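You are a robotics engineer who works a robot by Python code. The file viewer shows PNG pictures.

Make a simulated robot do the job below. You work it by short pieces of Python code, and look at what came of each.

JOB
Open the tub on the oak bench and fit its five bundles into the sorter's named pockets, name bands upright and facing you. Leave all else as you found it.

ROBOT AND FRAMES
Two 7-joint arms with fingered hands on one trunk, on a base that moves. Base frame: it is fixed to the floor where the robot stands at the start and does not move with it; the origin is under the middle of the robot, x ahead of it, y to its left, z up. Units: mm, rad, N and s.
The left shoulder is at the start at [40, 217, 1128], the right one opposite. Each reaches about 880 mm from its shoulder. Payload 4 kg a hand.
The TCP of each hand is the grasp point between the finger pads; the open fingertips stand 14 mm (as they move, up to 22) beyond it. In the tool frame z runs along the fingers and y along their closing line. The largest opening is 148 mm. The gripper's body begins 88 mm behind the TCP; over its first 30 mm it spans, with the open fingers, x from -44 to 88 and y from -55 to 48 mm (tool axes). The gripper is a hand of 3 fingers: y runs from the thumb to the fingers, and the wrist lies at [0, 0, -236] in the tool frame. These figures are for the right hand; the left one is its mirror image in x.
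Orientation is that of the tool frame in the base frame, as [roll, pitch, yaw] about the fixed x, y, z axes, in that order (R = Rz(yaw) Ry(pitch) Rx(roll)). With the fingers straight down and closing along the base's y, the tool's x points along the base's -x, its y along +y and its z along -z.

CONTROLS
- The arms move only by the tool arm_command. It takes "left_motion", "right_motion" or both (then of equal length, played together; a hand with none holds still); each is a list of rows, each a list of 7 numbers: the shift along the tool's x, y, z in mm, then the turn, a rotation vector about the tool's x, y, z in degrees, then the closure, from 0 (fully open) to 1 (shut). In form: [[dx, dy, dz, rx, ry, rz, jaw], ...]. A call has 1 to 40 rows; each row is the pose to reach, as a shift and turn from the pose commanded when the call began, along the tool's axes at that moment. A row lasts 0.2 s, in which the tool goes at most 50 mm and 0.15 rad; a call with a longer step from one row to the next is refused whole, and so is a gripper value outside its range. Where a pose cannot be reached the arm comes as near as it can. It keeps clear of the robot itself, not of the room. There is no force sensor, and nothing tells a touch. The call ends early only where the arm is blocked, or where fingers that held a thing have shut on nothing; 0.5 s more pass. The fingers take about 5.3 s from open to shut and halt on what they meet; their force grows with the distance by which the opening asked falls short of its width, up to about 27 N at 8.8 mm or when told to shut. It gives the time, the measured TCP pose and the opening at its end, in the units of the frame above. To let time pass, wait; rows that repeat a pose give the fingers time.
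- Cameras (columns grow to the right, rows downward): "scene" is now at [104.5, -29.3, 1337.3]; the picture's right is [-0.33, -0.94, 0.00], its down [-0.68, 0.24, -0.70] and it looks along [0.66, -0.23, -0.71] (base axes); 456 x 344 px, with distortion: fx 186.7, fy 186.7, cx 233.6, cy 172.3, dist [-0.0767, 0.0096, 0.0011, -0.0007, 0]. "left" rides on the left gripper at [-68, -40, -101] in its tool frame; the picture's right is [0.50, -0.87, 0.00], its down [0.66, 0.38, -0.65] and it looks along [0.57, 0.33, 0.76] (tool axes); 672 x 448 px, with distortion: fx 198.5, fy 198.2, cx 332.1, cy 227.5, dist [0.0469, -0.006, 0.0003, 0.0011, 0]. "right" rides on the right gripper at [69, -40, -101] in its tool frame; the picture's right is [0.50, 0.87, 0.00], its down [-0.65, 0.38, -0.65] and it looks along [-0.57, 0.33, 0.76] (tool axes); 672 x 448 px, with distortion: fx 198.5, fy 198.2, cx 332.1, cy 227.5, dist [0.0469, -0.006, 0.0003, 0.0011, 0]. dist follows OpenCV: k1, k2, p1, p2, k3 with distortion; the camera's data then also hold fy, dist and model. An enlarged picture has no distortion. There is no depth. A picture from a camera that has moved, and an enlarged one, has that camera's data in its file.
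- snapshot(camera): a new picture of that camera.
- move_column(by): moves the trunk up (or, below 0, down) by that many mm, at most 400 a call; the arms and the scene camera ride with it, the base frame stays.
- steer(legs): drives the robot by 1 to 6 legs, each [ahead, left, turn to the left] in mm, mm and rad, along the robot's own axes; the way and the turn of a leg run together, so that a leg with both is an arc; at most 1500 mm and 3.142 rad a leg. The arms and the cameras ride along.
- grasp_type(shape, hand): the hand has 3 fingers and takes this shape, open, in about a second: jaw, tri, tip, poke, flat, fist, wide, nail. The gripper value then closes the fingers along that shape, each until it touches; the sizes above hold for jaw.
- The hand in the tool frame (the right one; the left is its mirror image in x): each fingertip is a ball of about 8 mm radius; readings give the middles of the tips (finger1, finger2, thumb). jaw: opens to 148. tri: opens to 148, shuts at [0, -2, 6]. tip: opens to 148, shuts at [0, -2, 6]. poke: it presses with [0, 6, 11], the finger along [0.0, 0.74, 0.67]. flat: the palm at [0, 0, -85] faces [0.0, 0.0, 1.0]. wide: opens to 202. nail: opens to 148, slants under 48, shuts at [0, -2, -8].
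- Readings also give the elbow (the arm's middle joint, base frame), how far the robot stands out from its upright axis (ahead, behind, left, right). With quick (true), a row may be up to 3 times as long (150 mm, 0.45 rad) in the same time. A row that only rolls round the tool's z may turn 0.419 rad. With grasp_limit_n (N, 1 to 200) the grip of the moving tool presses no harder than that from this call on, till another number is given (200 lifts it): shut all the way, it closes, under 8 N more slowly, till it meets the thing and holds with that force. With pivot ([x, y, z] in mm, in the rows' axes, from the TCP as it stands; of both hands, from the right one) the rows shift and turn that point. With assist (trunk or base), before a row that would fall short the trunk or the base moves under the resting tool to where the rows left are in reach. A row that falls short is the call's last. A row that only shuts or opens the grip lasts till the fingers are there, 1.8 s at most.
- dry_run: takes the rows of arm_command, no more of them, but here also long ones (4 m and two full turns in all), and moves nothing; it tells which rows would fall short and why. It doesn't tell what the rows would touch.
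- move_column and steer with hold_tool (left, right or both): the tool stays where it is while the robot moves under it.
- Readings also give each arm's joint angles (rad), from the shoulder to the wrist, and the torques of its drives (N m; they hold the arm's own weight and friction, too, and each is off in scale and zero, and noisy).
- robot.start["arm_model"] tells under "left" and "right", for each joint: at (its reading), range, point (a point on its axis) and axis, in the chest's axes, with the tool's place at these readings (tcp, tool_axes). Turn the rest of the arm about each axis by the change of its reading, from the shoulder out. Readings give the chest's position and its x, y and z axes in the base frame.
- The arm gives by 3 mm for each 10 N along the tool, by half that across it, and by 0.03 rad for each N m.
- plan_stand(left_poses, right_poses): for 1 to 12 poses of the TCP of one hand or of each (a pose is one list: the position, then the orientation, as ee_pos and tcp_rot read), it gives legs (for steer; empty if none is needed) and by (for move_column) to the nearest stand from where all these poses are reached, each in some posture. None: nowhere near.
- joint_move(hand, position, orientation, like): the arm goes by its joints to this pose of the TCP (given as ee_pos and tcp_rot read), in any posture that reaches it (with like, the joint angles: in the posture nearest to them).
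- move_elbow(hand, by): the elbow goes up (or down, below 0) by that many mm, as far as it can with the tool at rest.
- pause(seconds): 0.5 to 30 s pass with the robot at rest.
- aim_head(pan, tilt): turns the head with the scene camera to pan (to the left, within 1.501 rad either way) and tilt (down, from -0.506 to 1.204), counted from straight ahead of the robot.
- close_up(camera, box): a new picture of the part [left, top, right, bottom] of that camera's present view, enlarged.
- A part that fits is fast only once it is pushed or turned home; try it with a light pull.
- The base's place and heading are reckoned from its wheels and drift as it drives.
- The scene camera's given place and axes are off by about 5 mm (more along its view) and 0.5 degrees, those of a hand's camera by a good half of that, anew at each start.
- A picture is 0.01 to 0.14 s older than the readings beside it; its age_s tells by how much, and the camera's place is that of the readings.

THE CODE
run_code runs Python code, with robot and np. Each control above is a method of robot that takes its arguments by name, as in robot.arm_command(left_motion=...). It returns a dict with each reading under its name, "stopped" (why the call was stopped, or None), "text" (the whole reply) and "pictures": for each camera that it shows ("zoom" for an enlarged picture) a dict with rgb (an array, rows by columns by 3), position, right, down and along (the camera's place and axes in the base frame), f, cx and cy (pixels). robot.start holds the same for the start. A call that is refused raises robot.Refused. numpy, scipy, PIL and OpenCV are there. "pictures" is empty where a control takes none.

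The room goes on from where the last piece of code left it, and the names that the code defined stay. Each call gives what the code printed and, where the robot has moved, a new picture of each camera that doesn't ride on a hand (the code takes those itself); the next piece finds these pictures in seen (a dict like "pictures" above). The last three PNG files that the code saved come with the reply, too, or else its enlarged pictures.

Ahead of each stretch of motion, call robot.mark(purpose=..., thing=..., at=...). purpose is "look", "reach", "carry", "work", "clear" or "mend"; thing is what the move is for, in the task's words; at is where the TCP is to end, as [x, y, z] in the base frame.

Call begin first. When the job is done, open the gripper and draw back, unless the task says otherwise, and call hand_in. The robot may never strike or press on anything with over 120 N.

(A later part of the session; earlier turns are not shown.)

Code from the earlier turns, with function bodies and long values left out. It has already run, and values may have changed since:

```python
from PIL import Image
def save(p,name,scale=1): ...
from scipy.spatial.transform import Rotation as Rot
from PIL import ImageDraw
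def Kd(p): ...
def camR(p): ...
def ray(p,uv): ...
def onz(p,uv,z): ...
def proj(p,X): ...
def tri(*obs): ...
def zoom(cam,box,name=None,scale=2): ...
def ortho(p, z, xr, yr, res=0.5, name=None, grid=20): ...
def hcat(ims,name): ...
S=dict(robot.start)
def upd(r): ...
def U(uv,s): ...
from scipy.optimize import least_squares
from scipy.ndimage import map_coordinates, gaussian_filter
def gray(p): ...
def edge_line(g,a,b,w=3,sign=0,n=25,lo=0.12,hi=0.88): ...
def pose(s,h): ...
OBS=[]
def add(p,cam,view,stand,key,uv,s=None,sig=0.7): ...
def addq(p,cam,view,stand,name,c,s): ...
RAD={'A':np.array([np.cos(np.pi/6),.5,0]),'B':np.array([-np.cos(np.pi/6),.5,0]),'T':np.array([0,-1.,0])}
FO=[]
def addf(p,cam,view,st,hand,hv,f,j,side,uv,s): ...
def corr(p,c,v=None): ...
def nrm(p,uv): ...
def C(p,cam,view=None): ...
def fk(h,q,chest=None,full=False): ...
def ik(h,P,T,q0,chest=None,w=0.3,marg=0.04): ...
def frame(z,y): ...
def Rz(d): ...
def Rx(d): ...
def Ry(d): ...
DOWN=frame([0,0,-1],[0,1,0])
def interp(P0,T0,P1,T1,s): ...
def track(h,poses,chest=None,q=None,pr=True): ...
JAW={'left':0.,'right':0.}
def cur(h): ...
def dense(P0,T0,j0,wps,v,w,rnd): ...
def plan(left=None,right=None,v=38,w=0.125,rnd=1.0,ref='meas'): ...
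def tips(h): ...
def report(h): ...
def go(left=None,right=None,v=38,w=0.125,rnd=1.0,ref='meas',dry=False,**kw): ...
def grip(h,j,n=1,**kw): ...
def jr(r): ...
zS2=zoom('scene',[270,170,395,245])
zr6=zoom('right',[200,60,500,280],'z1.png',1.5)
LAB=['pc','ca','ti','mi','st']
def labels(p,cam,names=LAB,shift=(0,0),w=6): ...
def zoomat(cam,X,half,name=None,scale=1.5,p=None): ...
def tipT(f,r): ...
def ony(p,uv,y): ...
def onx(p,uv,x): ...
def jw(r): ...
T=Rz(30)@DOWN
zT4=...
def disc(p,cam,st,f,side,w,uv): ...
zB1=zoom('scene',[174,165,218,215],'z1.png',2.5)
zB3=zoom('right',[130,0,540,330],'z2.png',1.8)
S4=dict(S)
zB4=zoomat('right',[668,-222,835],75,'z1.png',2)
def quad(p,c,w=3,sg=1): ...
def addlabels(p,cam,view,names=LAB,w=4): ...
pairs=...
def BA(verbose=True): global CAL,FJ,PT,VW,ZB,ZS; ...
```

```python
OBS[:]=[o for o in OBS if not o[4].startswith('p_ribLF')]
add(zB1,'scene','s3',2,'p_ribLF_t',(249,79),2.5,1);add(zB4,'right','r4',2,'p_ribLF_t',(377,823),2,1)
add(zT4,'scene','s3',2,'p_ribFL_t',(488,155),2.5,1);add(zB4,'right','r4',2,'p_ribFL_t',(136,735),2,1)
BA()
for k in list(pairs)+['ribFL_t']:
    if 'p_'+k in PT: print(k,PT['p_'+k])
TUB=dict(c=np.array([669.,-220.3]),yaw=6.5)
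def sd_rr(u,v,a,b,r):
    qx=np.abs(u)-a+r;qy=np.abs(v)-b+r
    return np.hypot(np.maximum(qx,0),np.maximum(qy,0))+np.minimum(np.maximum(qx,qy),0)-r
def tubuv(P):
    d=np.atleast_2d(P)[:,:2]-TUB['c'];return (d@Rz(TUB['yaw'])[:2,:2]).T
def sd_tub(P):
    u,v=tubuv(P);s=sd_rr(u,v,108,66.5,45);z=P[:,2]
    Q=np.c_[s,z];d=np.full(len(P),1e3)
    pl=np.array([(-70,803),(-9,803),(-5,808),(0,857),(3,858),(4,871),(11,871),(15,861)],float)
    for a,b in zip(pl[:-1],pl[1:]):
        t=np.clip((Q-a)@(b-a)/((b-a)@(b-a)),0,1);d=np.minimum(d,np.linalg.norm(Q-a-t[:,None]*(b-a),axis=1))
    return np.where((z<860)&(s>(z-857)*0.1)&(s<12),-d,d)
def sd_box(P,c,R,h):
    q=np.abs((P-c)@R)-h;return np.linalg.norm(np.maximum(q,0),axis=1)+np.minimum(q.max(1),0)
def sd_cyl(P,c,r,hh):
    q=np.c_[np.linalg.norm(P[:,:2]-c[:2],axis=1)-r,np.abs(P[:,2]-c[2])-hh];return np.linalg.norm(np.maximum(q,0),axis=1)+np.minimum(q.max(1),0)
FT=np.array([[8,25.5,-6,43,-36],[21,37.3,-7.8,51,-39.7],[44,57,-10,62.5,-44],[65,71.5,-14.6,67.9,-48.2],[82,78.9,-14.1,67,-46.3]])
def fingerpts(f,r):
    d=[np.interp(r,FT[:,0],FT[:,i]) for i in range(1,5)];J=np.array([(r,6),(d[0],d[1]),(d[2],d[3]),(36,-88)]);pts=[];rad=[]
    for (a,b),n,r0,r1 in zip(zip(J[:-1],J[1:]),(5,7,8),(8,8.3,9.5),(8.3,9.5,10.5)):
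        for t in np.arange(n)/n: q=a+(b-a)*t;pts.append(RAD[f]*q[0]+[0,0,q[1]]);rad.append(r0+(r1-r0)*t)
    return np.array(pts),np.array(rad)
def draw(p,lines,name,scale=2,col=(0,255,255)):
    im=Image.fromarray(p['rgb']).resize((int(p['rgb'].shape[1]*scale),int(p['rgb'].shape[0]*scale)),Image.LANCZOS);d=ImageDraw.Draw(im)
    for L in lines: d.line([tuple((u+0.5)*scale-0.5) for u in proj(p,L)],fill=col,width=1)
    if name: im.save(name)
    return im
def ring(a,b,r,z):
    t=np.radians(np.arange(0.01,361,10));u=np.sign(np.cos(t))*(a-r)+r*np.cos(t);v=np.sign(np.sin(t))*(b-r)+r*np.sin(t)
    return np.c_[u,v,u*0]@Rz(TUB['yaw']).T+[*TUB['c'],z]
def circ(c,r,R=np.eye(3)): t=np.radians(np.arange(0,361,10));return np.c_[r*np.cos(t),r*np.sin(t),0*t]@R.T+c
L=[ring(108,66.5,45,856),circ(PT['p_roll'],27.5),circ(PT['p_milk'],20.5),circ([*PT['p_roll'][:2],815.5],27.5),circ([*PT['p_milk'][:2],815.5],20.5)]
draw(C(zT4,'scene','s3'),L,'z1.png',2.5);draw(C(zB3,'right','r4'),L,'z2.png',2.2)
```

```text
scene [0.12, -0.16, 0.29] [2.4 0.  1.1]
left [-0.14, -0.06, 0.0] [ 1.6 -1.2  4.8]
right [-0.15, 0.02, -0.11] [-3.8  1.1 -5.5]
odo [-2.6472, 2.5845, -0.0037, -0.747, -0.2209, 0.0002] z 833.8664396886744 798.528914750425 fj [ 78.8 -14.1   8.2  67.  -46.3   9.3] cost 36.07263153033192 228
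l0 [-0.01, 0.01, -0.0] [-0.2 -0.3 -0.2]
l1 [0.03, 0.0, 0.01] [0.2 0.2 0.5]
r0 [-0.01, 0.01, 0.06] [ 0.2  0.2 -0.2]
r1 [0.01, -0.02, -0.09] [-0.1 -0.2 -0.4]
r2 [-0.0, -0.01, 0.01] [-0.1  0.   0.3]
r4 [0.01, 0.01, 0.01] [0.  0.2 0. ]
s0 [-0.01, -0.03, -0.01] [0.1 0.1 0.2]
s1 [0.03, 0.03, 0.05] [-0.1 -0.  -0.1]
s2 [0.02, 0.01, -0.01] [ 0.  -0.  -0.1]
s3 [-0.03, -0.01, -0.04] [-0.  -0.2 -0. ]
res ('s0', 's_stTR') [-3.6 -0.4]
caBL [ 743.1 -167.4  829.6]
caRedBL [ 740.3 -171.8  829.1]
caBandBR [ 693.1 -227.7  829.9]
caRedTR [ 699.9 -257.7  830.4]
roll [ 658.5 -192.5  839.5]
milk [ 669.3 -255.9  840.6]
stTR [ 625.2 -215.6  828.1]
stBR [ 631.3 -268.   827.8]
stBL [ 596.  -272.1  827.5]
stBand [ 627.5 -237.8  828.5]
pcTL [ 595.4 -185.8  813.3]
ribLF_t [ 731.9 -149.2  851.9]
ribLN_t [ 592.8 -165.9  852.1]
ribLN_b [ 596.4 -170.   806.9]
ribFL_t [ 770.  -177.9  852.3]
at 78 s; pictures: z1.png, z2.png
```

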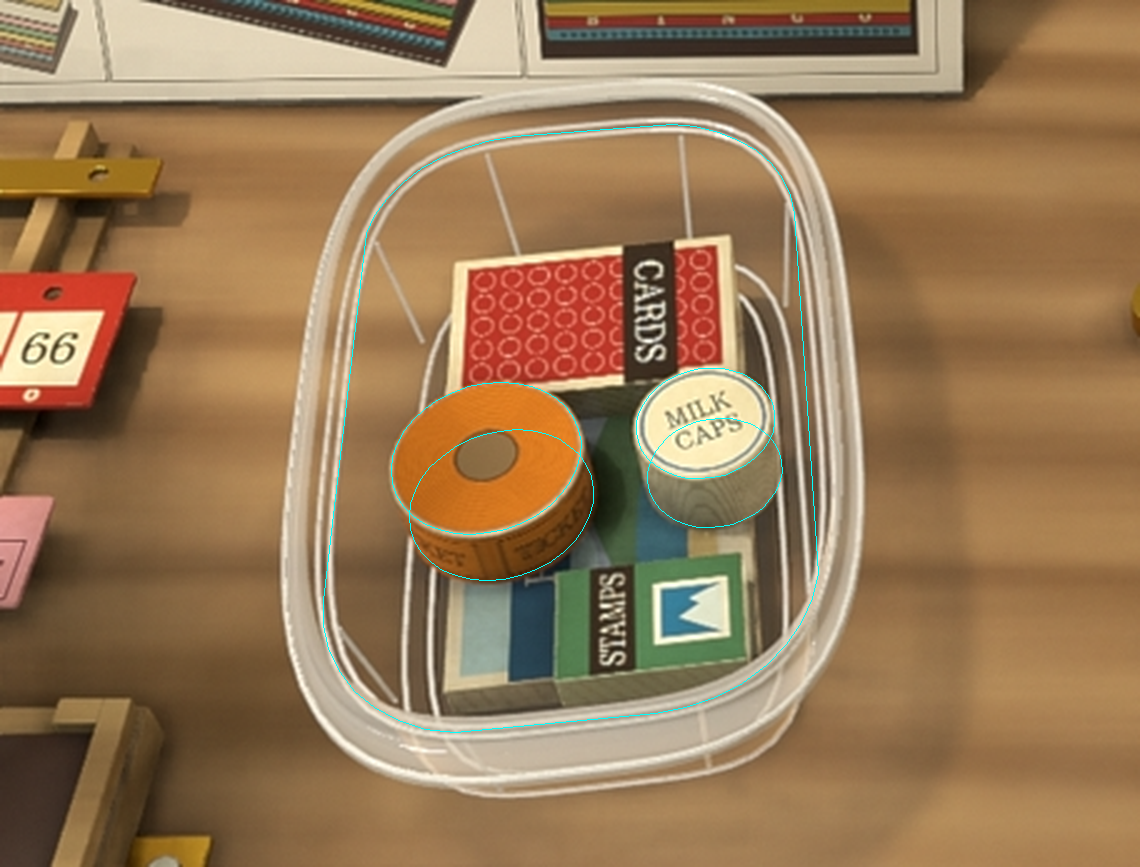

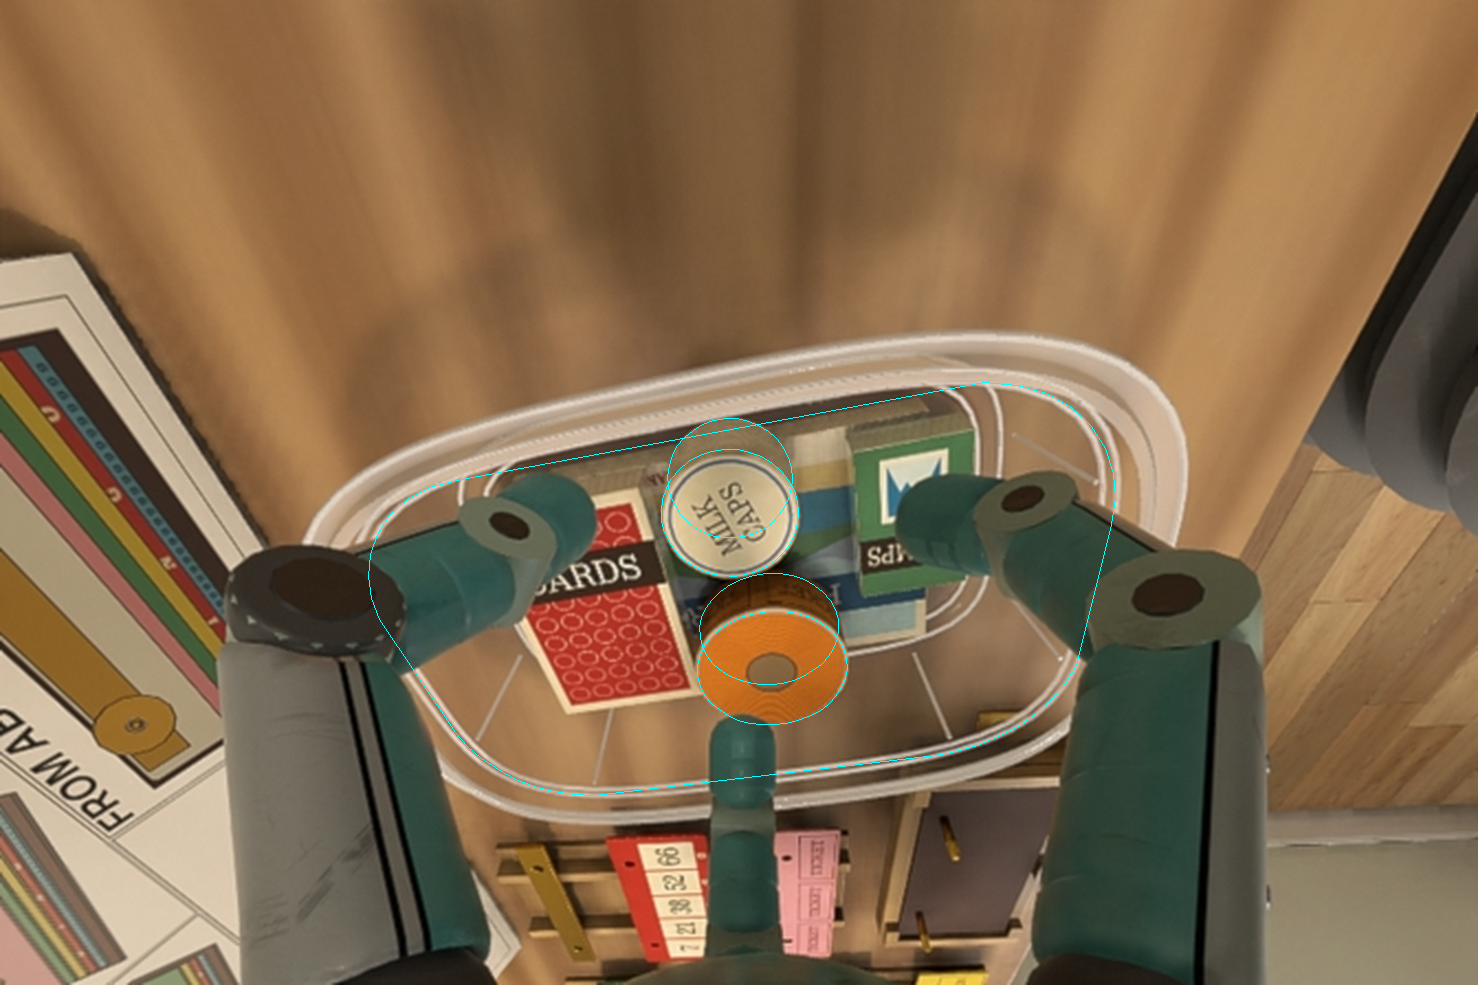

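```python
from scipy.optimize import differential_evolution
def sd_tub(P):
    u,v=tubuv(P);s=sd_rr(u,v,108,66.5+1.5*np.clip(1-(u/65)**2,0,1),45);z=P[:,2]
    Q=np.c_[s,z];d=np.full(len(P),1e3)
    pl=np.array([(-70,802),(-9,802),(-5,807),(0,856),(3,857),(4,871),(11,871),(15,861)],float)
    for a,b in zip(pl[:-1],pl[1:]):
        t=np.clip((Q-a)@(b-a)/((b-a)@(b-a)),0,1);d=np.minimum(d,np.linalg.norm(Q-a-t[:,None]*(b-a),axis=1))
    return np.where((z<860)&(s>(z-856)*0.1+np.clip(z-856,0,1)*3),-d,d)
Rt=Rz(6.7)
OB={'tub':sd_tub,
'roll':lambda P:sd_cyl(P,np.array([658.5,-192.5,827]),27.5,12.5),
'milk':lambda P:sd_cyl(P,np.array([669.3,-255.9,827.6]),20.5,13),
'cards':lambda P:sd_box(P,np.array([743.1,-167.4,822.2])+Rt@[-28.5,-44,0],Rt,np.array([28.5,44,7.5])),
'stamps':lambda P:sd_box(P,np.array([610.6,-243.8,821.2]),Rt,np.array([17.7,26.4,7])),
'post':lambda P:sd_box(P,np.array([595.4,-185.8,808])+Rt@[70,-45,0],Rt,np.array([70,45,6.3]))}
def clear(P,T,r,obs,det=False):
    out={}
    for f in 'ABT':
        p,ra=fingerpts(f,r);X=P+p@T.T
        for k in obs: out[f+k]=float((OB[k](X)-ra).min())
    return {k:round(v,1) for k,v in out.items() if v<4} if det else min(out.values())
for name,R0 in(('milk',20.5),('roll',27.5)):
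    c=PT['p_'+name]
    for y0 in (0,40,80):
        f=lambda x:-clear(np.array([c[0]+x[0],c[1]+x[1],c[2]-4+6]),Rz(x[2])@DOWN,x[3],OB)
        s=differential_evolution(f,[(-10,10),(-10,10),(y0,y0+40),(R0+8,R0+20)],seed=0,maxiter=25,popsize=10,polish=False);x=s.x
        print(name,x,-s.fun,clear(np.array([c[0]+x[0],c[1]+x[1],c[2]+2]),Rz(x[2])@DOWN,x[3],OB,True))
```

```text
milk [ 2.5 10.  39.9 28.6] -4.939247498876601 {'Amilk': -2.3, 'Broll': -2.2, 'Ttub': -4.9, 'Tmilk': -4.5, 'Tcards': 3.5}
milk [ 4.8 -2.1 66.5 28.8] -1.9534333241713826 {'Atub': -1.9, 'Amilk': -1.8, 'Broll': -2.0, 'Bmilk': -1.9, 'Ttub': -1.9, 'Tcards': 2.9}
milk [-4.4  2.6 80.4 28.5] -4.878234761692822 {'Atub': -4.8, 'Amilk': 1.3, 'Broll': -4.9, 'Tmilk': -4.7, 'Tcards': -0.3}
roll [-9.4  3.9  7.2 38. ] -1.5844456432395448 {'Atub': -1.6, 'Btub': -1.6, 'Broll': -1.5, 'Troll': -1.3, 'Tmilk': -1.5}
roll [  8.4 -10.   40.1  35.6] -4.355008155094172 {'Aroll': -4.3, 'Astamps': 4.0, 'Btub': -4.4, 'Broll': -4.3, 'Bcards': 2.7, 'Tmilk': 4.0, 'Tcards': -1.4}
roll [ -4.4  -9.5 107.6  39.8] -2.234276777165178 {'Amilk': -1.7, 'Btub': -2.2, 'Broll': 2.5, 'Troll': -1.9, 'Tcards': -2.2}
at 78 s; pictures: none, as the robot has not moved
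```

```python
def pinch_pose(c,third,dirdeg,tilt,rc):
    base={'B':30,'A':150,'T':270}[third];d=Rz(dirdeg)@[1,0,0]
    T=Rot.from_rotvec(np.cross(d,[0,0,1])*np.radians(tilt)).as_matrix()@Rz(dirdeg-base)@DOWN
    mid=-RAD[third]*rc/2+[0,0,6]
    return np.array(c)-T@mid,T
for name,R0 in(('milk',20.5),('roll',27.5)):
    c=PT['p_'+name]-[0,0,4];rc=(R0+8)/0.866
    for y0 in range(0,360,90):
        f=lambda x:-clear(*(lambda P,T:(P+[x[3],x[4],0],T))(*pinch_pose(c,'B',x[0],x[1],rc)),rc+x[2],OB)
        s=differential_evolution(f,[(y0,y0+90),(0,45),(2,6),(-2,2),(-2,2)],seed=0,maxiter=20,popsize=10,polish=False);x=s.x
        P,T=pinch_pose(c,'B',x[0],x[1],rc)
        print(name,x,-s.fun,clear(P+[x[3],x[4],0],T,rc+x[2],OB,True))
```

```text
milk [89.3 10.8  2.   0.4  1.1] -1.2959689667444536 {'Amilk': 1.4, 'Broll': -1.3, 'Ttub': 3.4, 'Tmilk': 2.1, 'Tcards': -1.3}
milk [94.1 10.8  2.  -1.  -0.1] -1.2960897823401183 {'Amilk': 2.8, 'Astamps': 3.4, 'Broll': -1.3, 'Tmilk': 0.7, 'Tcards': -1.3}
milk [245.2  44.8   2.1  -1.9   1.7] -0.7118592740199778 {'Amilk': -0.5, 'Acards': -0.1, 'Btub': -0.7, 'Troll': -0.7}
milk [312.6  44.8   2.2  -1.7  -0.1] -0.7605423606997395 {'Aroll': -0.8, 'Amilk': 0.6, 'Acards': -0.6, 'Btub': -0.7, 'Tmilk': 3.4}
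roll [53.6 39.9  2.1 -1.9  1.9] -0.9323702941269794 {'Atub': 1.7, 'Btub': -0.6, 'Troll': -0.8, 'Tmilk': -0.9, 'Tcards': -0.9}
roll [138.   42.1   3.3   0.4  -0. ] 2.2925117884054185 {'Aroll': 2.7, 'Amilk': 2.6, 'Astamps': 2.3, 'Btub': 2.4, 'Troll': 3.1, 'Tcards': 2.3}
roll [249.5   0.    3.5  -0.1  -1.4] -2.234348806969251 {'Aroll': 3.4, 'Acards': -2.2, 'Bstamps': 1.3, 'Ttub': 0.8, 'Troll': 2.7}
roll [304.    1.2   5.5   0.8  -1.1] -0.8110331808452429 {'Atub': -0.6, 'Acards': -0.7, 'Bmilk': -0.3, 'Bcards': -0.8, 'Tstamps': -0.6}
at 78 s; pictures: none, as the robot has not moved
```

```python
def cylgrasp(name,R0,x,det=False,dmin=3.3,amax=32):
    c=PT['p_'+name];T=Rot.from_rotvec(np.radians([x[4],x[5],0])).as_matrix()@Rz(x[2])@DOWN;P=np.array([c[0]+x[0],c[1]+x[1],c[2]+6-x[6]]);out={};info={}
    for f in 'ABT':
        rs=np.arange(x[3],10,-0.25);X=P+(RAD[f]*rs[:,None]+[0,0,6])@T.T;d=np.linalg.norm(X[:,:2]-c[:2],axis=1)-R0-8
        out[f+'self']=d[0];i=np.argmax(d<0) if d.min()<0 else np.argmin(d)
        n=X[i,:2]-c[:2];n/=np.linalg.norm(n);ang=np.degrees(np.arccos(np.clip(n@(T@RAD[f])[:2],-1,1)));dep=c[2]-X[i,2]
        out[f+'ang']=(amax-ang)*0.5+3;out[f+'dep']=(dep-dmin)*3+3;out[f+'dep2']=(8-dep)*3+3;info[f]=(round(rs[i],1),round(ang),round(dep,1))
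        pp=[fingerpts(f,r) for r in np.linspace(x[3],rs[i],3)];X=P+np.vstack([p[0] for p in pp])@T.T;ra=np.hstack([p[1] for p in pp])
        for k in OB:
            if k!=name: out[f+k]=(OB[k](X)-ra).min()
    if det: return P,T,{k:round(float(v),1) for k,v in out.items() if v<4},info
    return -min(out.values())
GR=[]
for name,R0,ys in(('roll',27.5,(-40,0,40)),('milk',20.5,(20,60,100))):
    for y0 in ys:
        s=differential_evolution(lambda x:cylgrasp(name,R0,x),[(-22,22),(-22,22),(y0,y0+40),(R0+9,R0+30),(-6,6),(-6,6),(3,8)],seed=0,maxiter=60,popsize=8,polish=False,tol=0)
        GR.append((name,s.x));print(name,s.x,round(-s.fun,2),*cylgrasp(name,R0,s.x,True)[2:])
```

```text
roll [ -9.8 -18.9 -11.5  47.1   5.1  -3.8   6.5] -0.4 {'Aang': 1.8, 'Atub': 3.6, 'Bself': -0.2, 'Bdep': -0.4, 'Bcards': -0.4, 'Tdep2': 3.1, 'Tmilk': 0.5, 'Tstamps': 1.3} {'A': (np.float64(34.3), 34, np.float64(6.1)), 'B': (np.float64(47.1), 25, np.float64(2.2)), 'T': (np.float64(15.1), 11, np.float64(8.0))}
roll [ 15.7 -16.4  30.8  47.4   0.2  -4.1   3.5] -0.4 {'Aself': -0.0, 'Astamps': -0.2, 'Bang': -0.3, 'Bdep': -0.4, 'Btub': 0.0, 'Bcards': -0.4, 'Tdep': 2.2, 'Tmilk': 0.0, 'Tcards': -0.1} {'A': (np.float64(47.4), 28, np.float64(6.9)), 'B': (np.float64(34.1), 39, np.float64(2.2)), 'T': (np.float64(12.6), 9, np.float64(3.0))}
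roll [ 14.3 -18.7  41.1  42.3   0.   -4.    3.3] -0.07 {'Aself': 2.4, 'Aang': 0.5, 'Astamps': 0.1, 'Bself': -0.0, 'Bang': 1.8, 'Bdep': -0.0, 'Btub': -0.1, 'Bcards': -0.0, 'Tdep': 1.3, 'Tmilk': 3.6, 'Tcards': 0.1} {'A': (np.float64(39.3), 37, np.float64(6.0)), 'B': (np.float64(42.3), 34, np.float64(2.3)), 'T': (np.float64(11.5), 3, np.float64(2.7))}
milk [ 7.9 18.7 36.1 32.5 -0.5 -3.1  3.5] -0.21 {'Aself': -0.0, 'Aang': -0.2, 'Bdep': 3.2, 'Broll': -0.1, 'Bcards': -0.2, 'Tself': -0.2, 'Tang': -0.2, 'Tdep': -0.2, 'Ttub': -0.2, 'Tcards': 0.9} {'A': (np.float64(32.5), 38, np.float64(5.2)), 'B': (np.float64(10.0), 1, np.float64(3.4)), 'T': (np.float64(32.5), 38, np.float64(2.2))}
milk [ 4.4 -0.7 67.8 29.5  2.1  4.7  3.1] -1.73 {'Aself': -1.7, 'Adep': -1.3, 'Atub': -1.6, 'Bself': 0.2, 'Bdep': -1.7, 'Broll': -1.7, 'Ttub': -1.5, 'Tcards': -0.9} {'A': (np.float64(29.5), 6, np.float64(1.9)), 'B': (np.float64(29.3), 8, np.float64(1.7)), 'T': (np.float64(24.8), 6, np.float64(5.3))}
milk [-14.2  15.5 102.4  31.8  -5.9  -4.6   4.5] -0.73 {'Aself': -0.6, 'Aang': -0.7, 'Adep': -0.7, 'Atub': -0.7, 'Broll': -0.7, 'Bstamps': 1.4, 'Tself': -0.7, 'Tang': -0.6, 'Tdep': 1.0, 'Tcards': 2.8} {'A': (np.float64(31.8), 39, np.float64(2.1)), 'B': (np.float64(10.0), 7, np.float64(5.7)), 'T': (np.float64(31.8), 39, np.float64(2.6))}
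at 78 s; pictures: none, as the robot has not moved
```

```python
c=np.array([669.3,-255.9,837.6]);rc=28.5/0.866
for d in(80,88,96,104):
    for t in(13,16,19):
        P,T=pinch_pose(c,'B',d,t,rc);print(d,t,clear(P,T,rc+3.5,OB,True))
ortho(C(zB4,'right','r4'),840.6,(644,694),(-281,-231),0.07,'z1.png',5)
cr=C(zr6,'right','r2')
im1=ortho(cr,ZS,(540,680),(-765,-510),0.18,'z2.png',10)
im2=ortho(cr,ZS-13,(540,680),(-765,-510),0.18,'z3.png',10)
```

```text
80 13 {'Amilk': 3.1, 'Broll': 2.0, 'Ttub': -5.7, 'Tmilk': 3.1, 'Tcards': -0.2}
80 16 {'Amilk': 3.1, 'Ttub': -7.7, 'Tmilk': 3.1, 'Tcards': -0.3}
80 19 {'Amilk': 3.1, 'Ttub': -8.9, 'Tmilk': 3.1, 'Tcards': -0.4}
88 13 {'Amilk': 3.1, 'Astamps': 3.9, 'Broll': 2.0, 'Ttub': -0.1, 'Tmilk': 3.1, 'Tcards': -0.5}
88 16 {'Amilk': 3.1, 'Astamps': 3.8, 'Ttub': -2.1, 'Tmilk': 3.1, 'Tcards': -0.6}
88 19 {'Amilk': 3.1, 'Astamps': 3.8, 'Ttub': -4.3, 'Tmilk': 3.1, 'Tcards': -0.7}
96 13 {'Amilk': 3.1, 'Astamps': 3.8, 'Broll': 2.0, 'Tmilk': 3.1, 'Tcards': -0.5}
96 16 {'Atub': 3.9, 'Amilk': 3.1, 'Astamps': 3.7, 'Ttub': 3.3, 'Tmilk': 3.1, 'Tcards': -0.6}
96 19 {'Atub': 1.5, 'Amilk': 3.1, 'Astamps': 3.7, 'Ttub': 1.0, 'Tmilk': 3.1, 'Tcards': -0.7}
104 13 {'Atub': 0.4, 'Amilk': 3.1, 'Broll': 2.0, 'Tmilk': 3.1, 'Tcards': -0.5}
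104 16 {'Atub': -1.7, 'Amilk': 3.1, 'Tmilk': 3.1, 'Tcards': -0.6}
104 19 {'Atub': -4.0, 'Amilk': 3.1, 'Astamps': 4.0, 'Tmilk': 3.1, 'Tcards': -0.7}
at 78 s; pictures: z1.png, z2.png, z3.png
```

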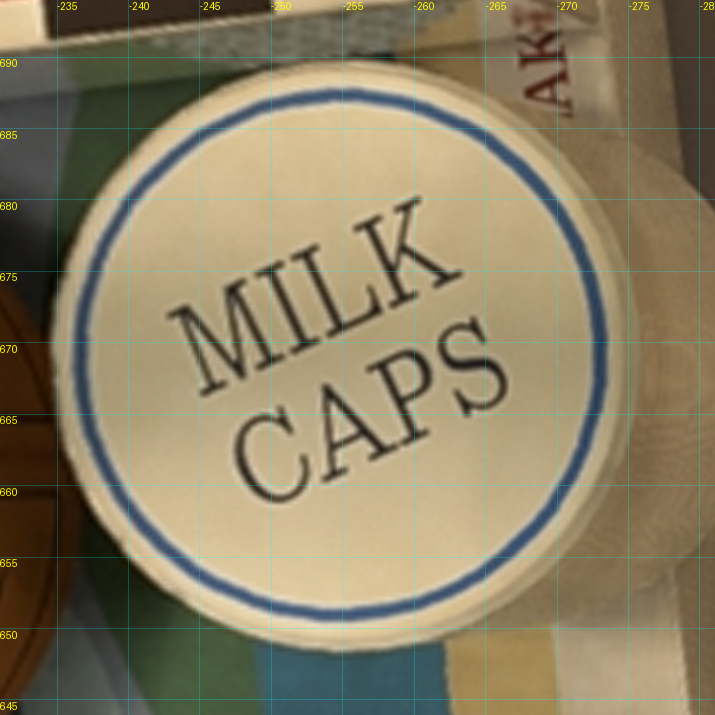

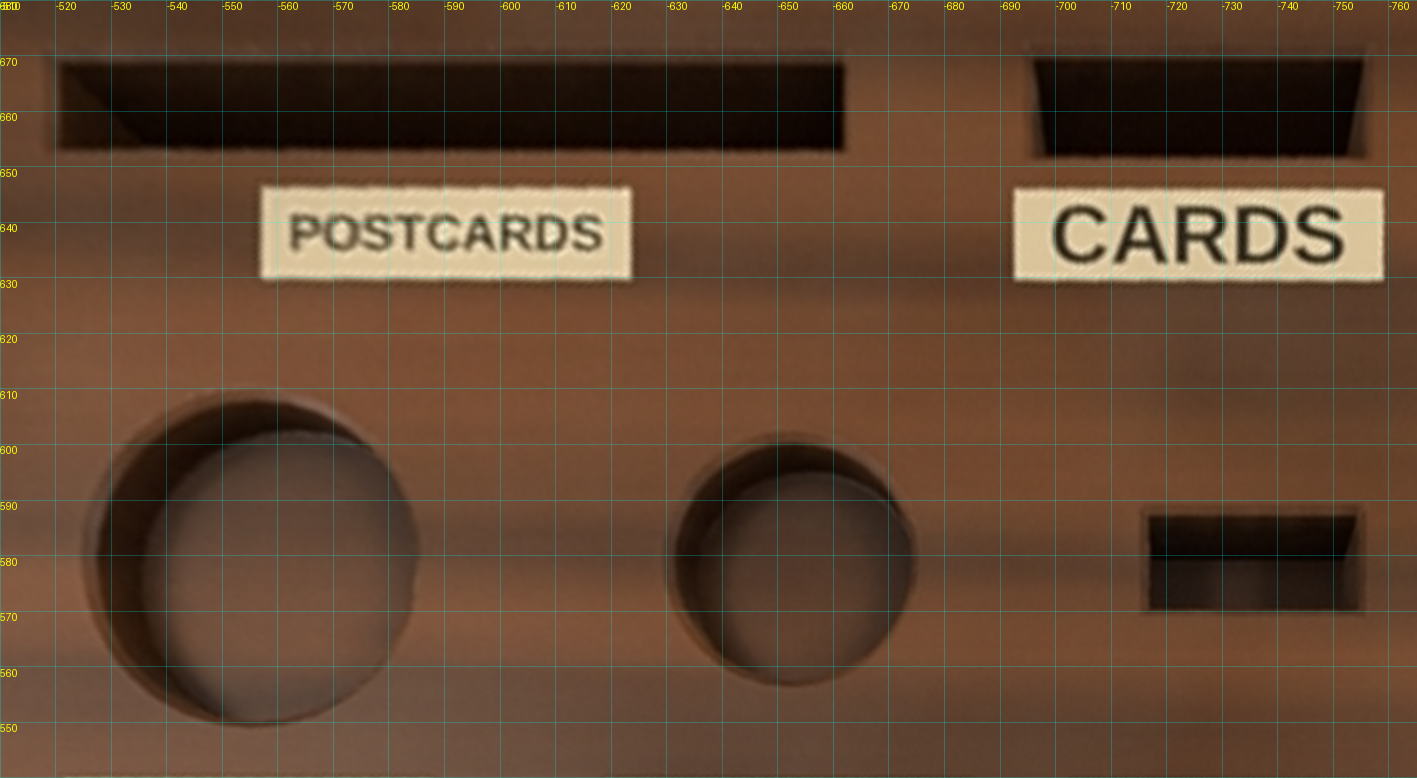

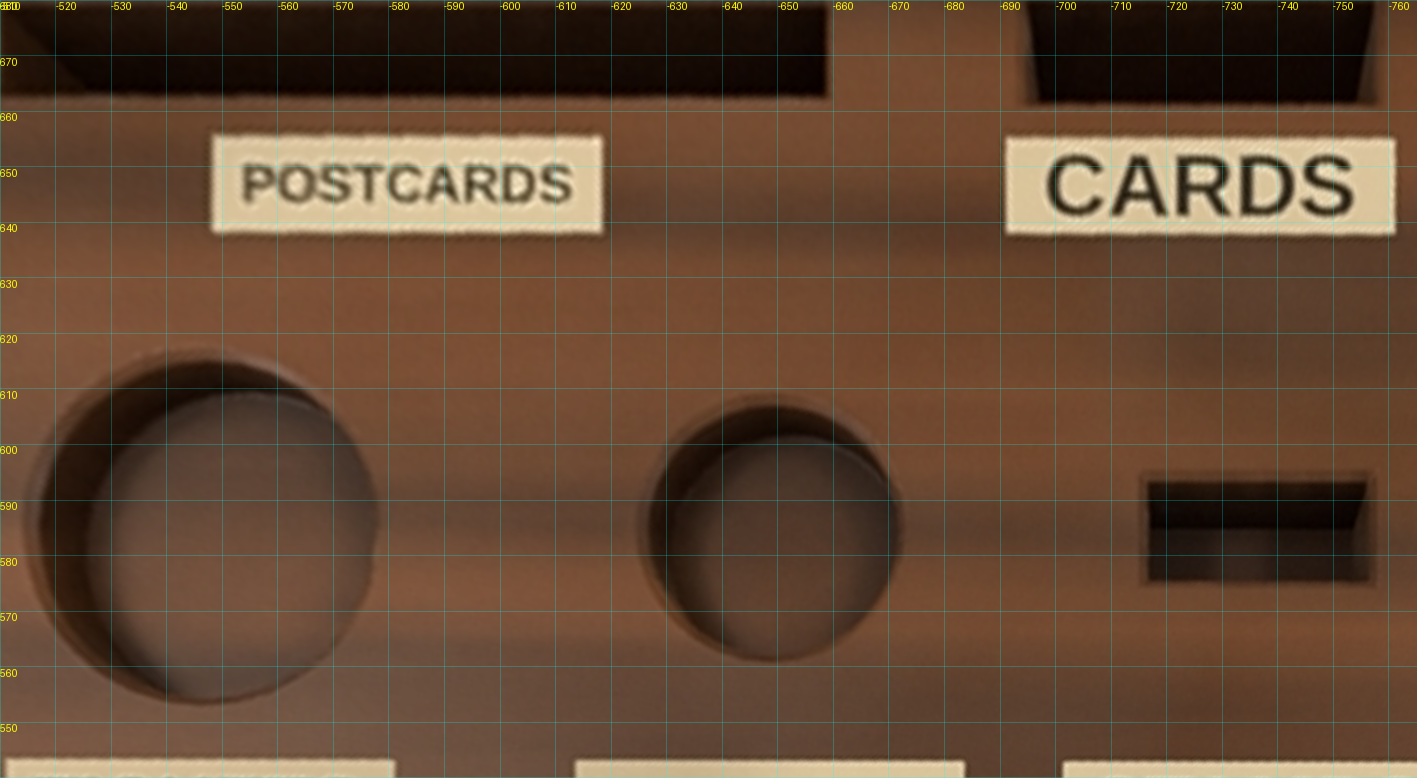

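```python
c=np.array([669.2,-255.3,837.5]);PM,TM=pinch_pose(c,'B',96.5,14.5,rc)
robot.mark(purpose='reach',thing='milk caps bundle',at=[float(x) for x in PM])
r=go(None,[(PM+[0,2,45],TM,jr(rc+4)),(PM+[0,0.5,12],TM,None,10)],v=20,w=0.09);print(tips('right'))
zr7=zoomat('right',c+[0,0,10],60,'z1.png',1.7);zs6=zoom('scene',[165,150,235,222],'z2.png',2)
```

```text
right t 80.2 pos [ 666.5 -238.5  861.4] dP [-1.1  2.   2. ] dR [ 0.1 -0.1  0.5] gap 58.2 q [1.42, 0.1, -1.48, 1.52, -2.16, 1.67, 1.3] tq [16.99, -2.86, 6.31, 1.31, -0.01, -0.18, 0.01] tipsT [[32.0, 18.1, 5.3], [-32.0, 18.3, 5.4], [-0.1, -35.7, 6.1]]
[[ 637.1 -258.9  851.5]
 [ 662.2 -201.7  865.5]
 [ 699.1 -250.3  851.1]]
at 80 s; pictures: scene, z1.png, z2.png
```

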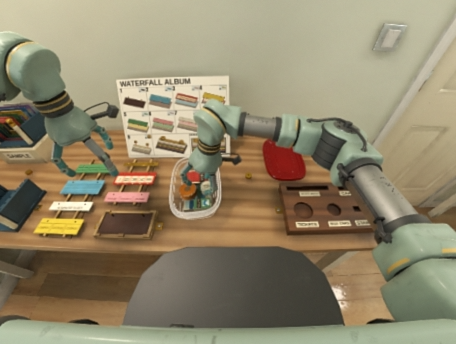

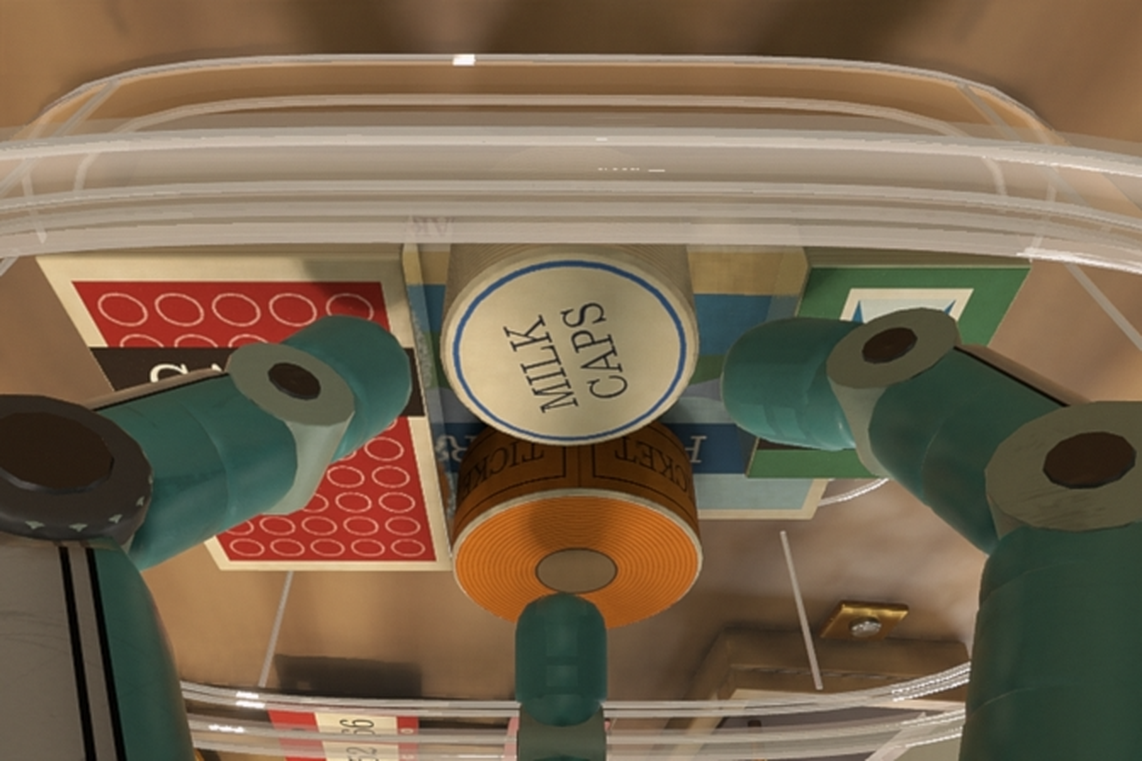

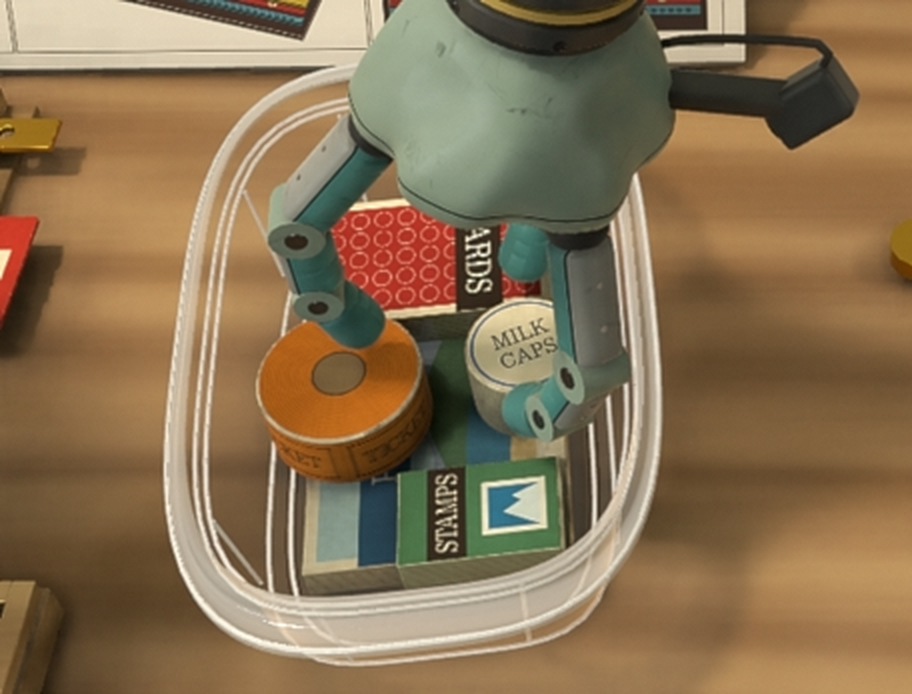

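```python
def fitring(p,c0,R0,rad,score,w=2.5,free_rot=False,free_z=True,it=3):
    g=gaussian_filter(score(p['rgb'].astype(float)),0.8);c=np.array(c0,float);R=R0
    for k in range(it):
        ts=np.arange(-w,w+.01,0.05);obs=[];sc_=[]
        for a in np.radians(np.arange(0,360,6)):
            X=c+((rad+ts)[:,None]*[np.cos(a),np.sin(a),0])@R.T;uv=proj(p,X);v=map_coordinates(g,[uv[:,1],uv[:,0]],order=1,mode='nearest');i=np.argmax(v);obs.append(uv[i]);sc_.append(v[i]-max(v[0],v[-1]))
        obs=[ray(p,u) for u,s in zip(obs,sc_) if s>0.4*np.percentile(sc_,80)];o=obs[0][0];V=np.array([b for a,b in obs])
        def f(x):
            cc=c+[x[0],x[1],x[2]*free_z];n=(Rot.from_rotvec(R@[x[3],x[4],0]*free_rot).as_matrix()@R)[:,2]
            X=o+V*(((cc-o)@n)/(V@n))[:,None];return np.r_[np.linalg.norm(X-cc,axis=1)-rad,1e-3*x]
        s=least_squares(f,np.zeros(5),loss='soft_l1',f_scale=0.2);x=s.x
        c=c+[x[0],x[1],x[2]*free_z];R=Rot.from_rotvec(R@[x[3],x[4],0]*free_rot).as_matrix()@R;w=max(1.5,w/2)
    return c,R,len(V),np.mean(s.fun[:-5]),np.std(s.fun[:-5])
blue=lambda a:a[...,2]-a[...,0]
print(fitring(C(zB4,'right','r4'),[669.2,-255.2,840.6],np.eye(3),18.2,blue,free_z=False)[::1])
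cm=fitring(C(zr7,'right'),[669.2,-255.2,840.6],np.eye(3),18.2,blue);print(cm[0],cm[2:])
PM,TM=pinch_pose([cm[0][0],cm[0][1],837.4],'B',96.5,14.5,rc)
if np.linalg.norm(cm[0][:2]-[669.2,-255.2])<2.5:
    r=go(None,[(PM,TM)],v=5,rnd=0.7);print(tips('right'))
    zr7=zoomat('right',c,50,'z1.png',1.5);cm=fitring(C(zr7,'right'),[669.2,-255.2,840.6],np.eye(3),18.2,blue);print(cm[0],cm[2:])
    zs6=zoom('scene',[185,165,230,205],'z2.png',2)
```

```text
(array([ 669.2, -254.8,  840.6]), array([[1., 0., 0.],
       [0., 1., 0.],
       [0., 0., 1.]]), 60, np.float64(-0.004999878297995982), np.float64(0.06805697788747538))
[ 670.  -253.8  841.9] (60, np.float64(-0.0006827941177620052), np.float64(0.07327945917484881))
right t 81.7 pos [ 668.8 -240.3  851.4] dP [ 0.4 -0.8  4.1] dR [-0.2 -0.4 -0.2] gap 57.9 q [1.4, 0.1, -1.47, 1.51, -2.19, 1.68, 1.29] tq [13.84, -3.36, 3.07, 1.23, 0.32, 0.32, 0.06] tipsT [[32.0, 18.1, 5.3], [-32.0, 18.3, 5.4], [0.1, -34.7, 4.6]]
[[ 639.2 -260.4  841.5]
 [ 664.9 -203.5  855.2]
 [ 700.4 -252.7  842.8]]
[ 669.2 -253.8  842.5] (60, np.float64(0.0005265764970935412), np.float64(0.0651407076228791))
at 82 s; pictures: scene, z1.png, z2.png
```

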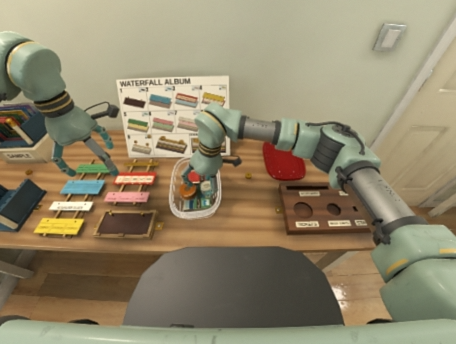

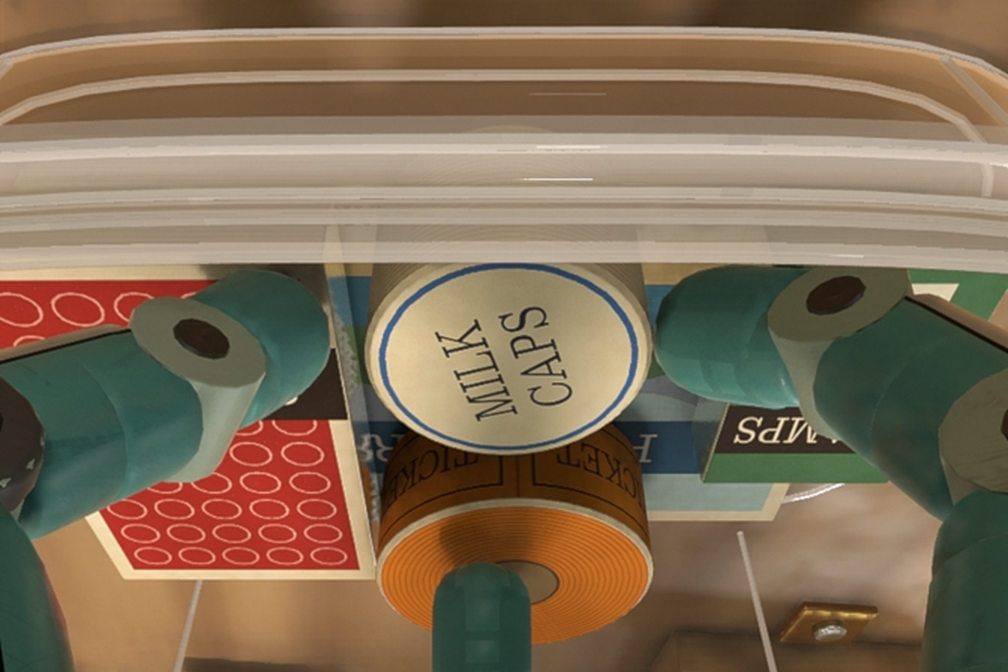

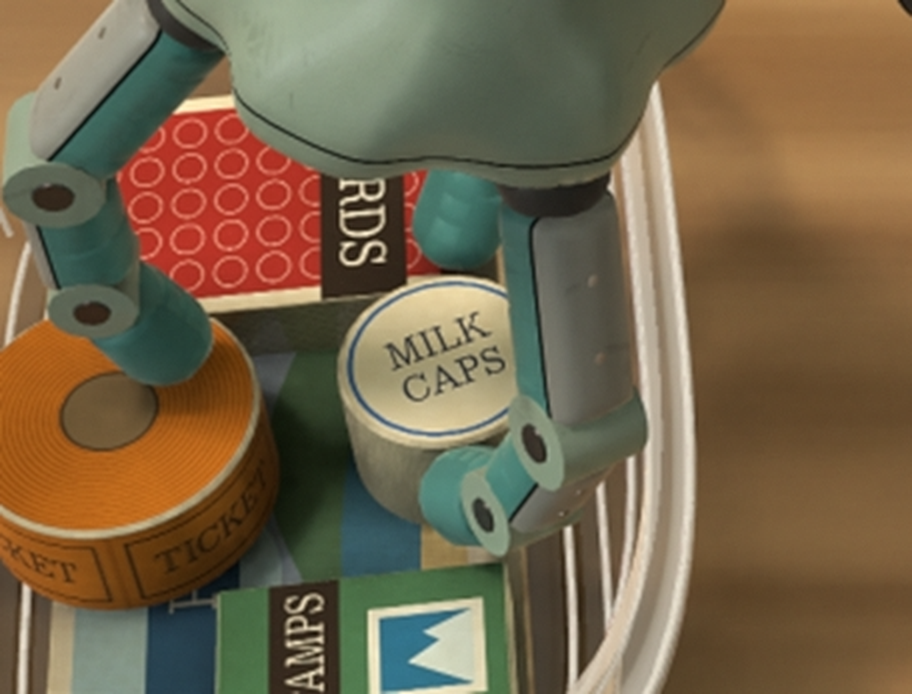

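```python
zB6=zr7;S5=dict(S);zB7=zs6
cr=C(zB6,'right');c4=C(zB4,'right');c1=C(zB1,'scene')
new={'caBL':(123,578),'caRedBL':(137,568),'stTR':(704,483),'pcTL':(776,520)}
for k,uv in new.items():
    print(k,PT['p_'+k],tri((cr,U(uv,1.5)),(c4,U(pairs[k][1],2))),tri((cr,U(uv,1.5)),(c1,U(pairs[k][0],2.5))))
um=proj(cr,cm[0])[0];u4=proj(c4,fitring(c4,[669.2,-255.2,840.6],np.eye(3),18.2,blue)[0])[0];u1=proj(c1,fitring(c1,[669.2,-255.2,840.6],np.eye(3),18.2,blue,free_z=False)[0])[0]
print('milk',tri((cr,um),(c4,u4)),tri((cr,um),(c1,u1)),tri((c4,u4),(c1,u1)))
print('ring radius from scene',fitring(c1,[669.2,-255.2,840.6],np.eye(3),18.2,blue,free_z=False)[2:])
zf=zoom('right',[130,100,540,350],'z1.png',1.7)
```

```text
caBL [ 743.1 -167.4  829.6] (array([ 741.4, -171.9,  834.1]), [0.3, 0.3]) (array([ 743. , -166.7,  830.6]), [0.6, 0.6])
caRedBL [ 740.3 -171.8  829.1] (array([ 738.1, -176.5,  834.2]), [0.2, 0.2]) (array([ 739.1, -171.6,  830.7]), [0.5, 0.5])
stTR [ 625.2 -215.6  828.1] (array([ 626.4, -219.2,  833.2]), [0.3, 0.3]) (array([ 624.5, -214.9,  829.6]), [0.3, 0.3])
pcTL [ 595.4 -185.8  813.3] (array([ 597.6, -190.3,  818.8]), [0.4, 0.4]) (array([ 594.9, -185.1,  814.9]), [0.3, 0.3])
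milk (array([ 669.4, -257.5,  846. ]), [0.4, 0.4]) (array([ 668.9, -254.4,  842.5]), [0.6, 0.6]) (array([ 669.3, -254.8,  841. ]), [0.3, 0.3])
ring radius from scene (60, np.float64(-0.1366663109225024), np.float64(0.10879131486086187))
at 82 s; pictures: z1.png
```

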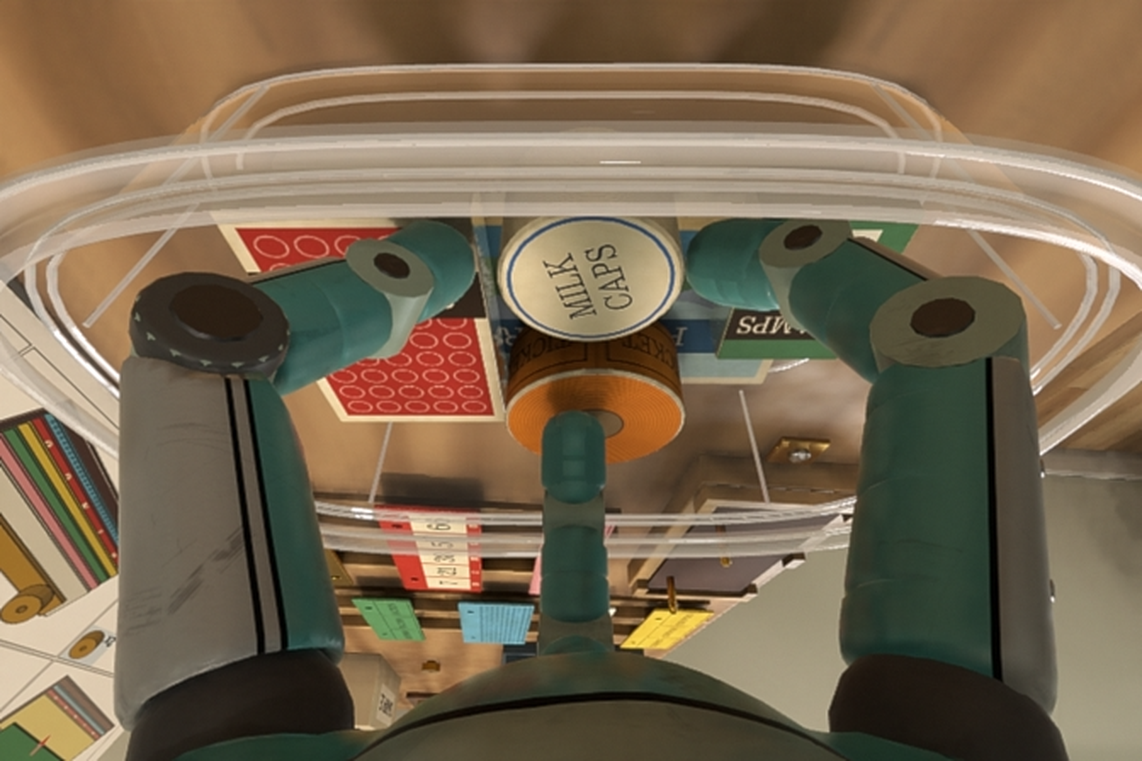

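```python
def balls(p,h,r=8):
    L=[]
    for t in tips(h):
        d=t-p['position'];L.append(circ(t,r,frame(d,[0.1,0.2,1])))
    return L
zf=zoomat('right',[669,-256,842],38);cf=C(zf,'right')
draw(cf,balls(cf,'right'),'z1.png',2)
cs=C(zB7,'scene');draw(cs,balls(cs,'right'),'z2.png',2.5)
```

```text
at 82 s; pictures: z1.png, z2.png
```

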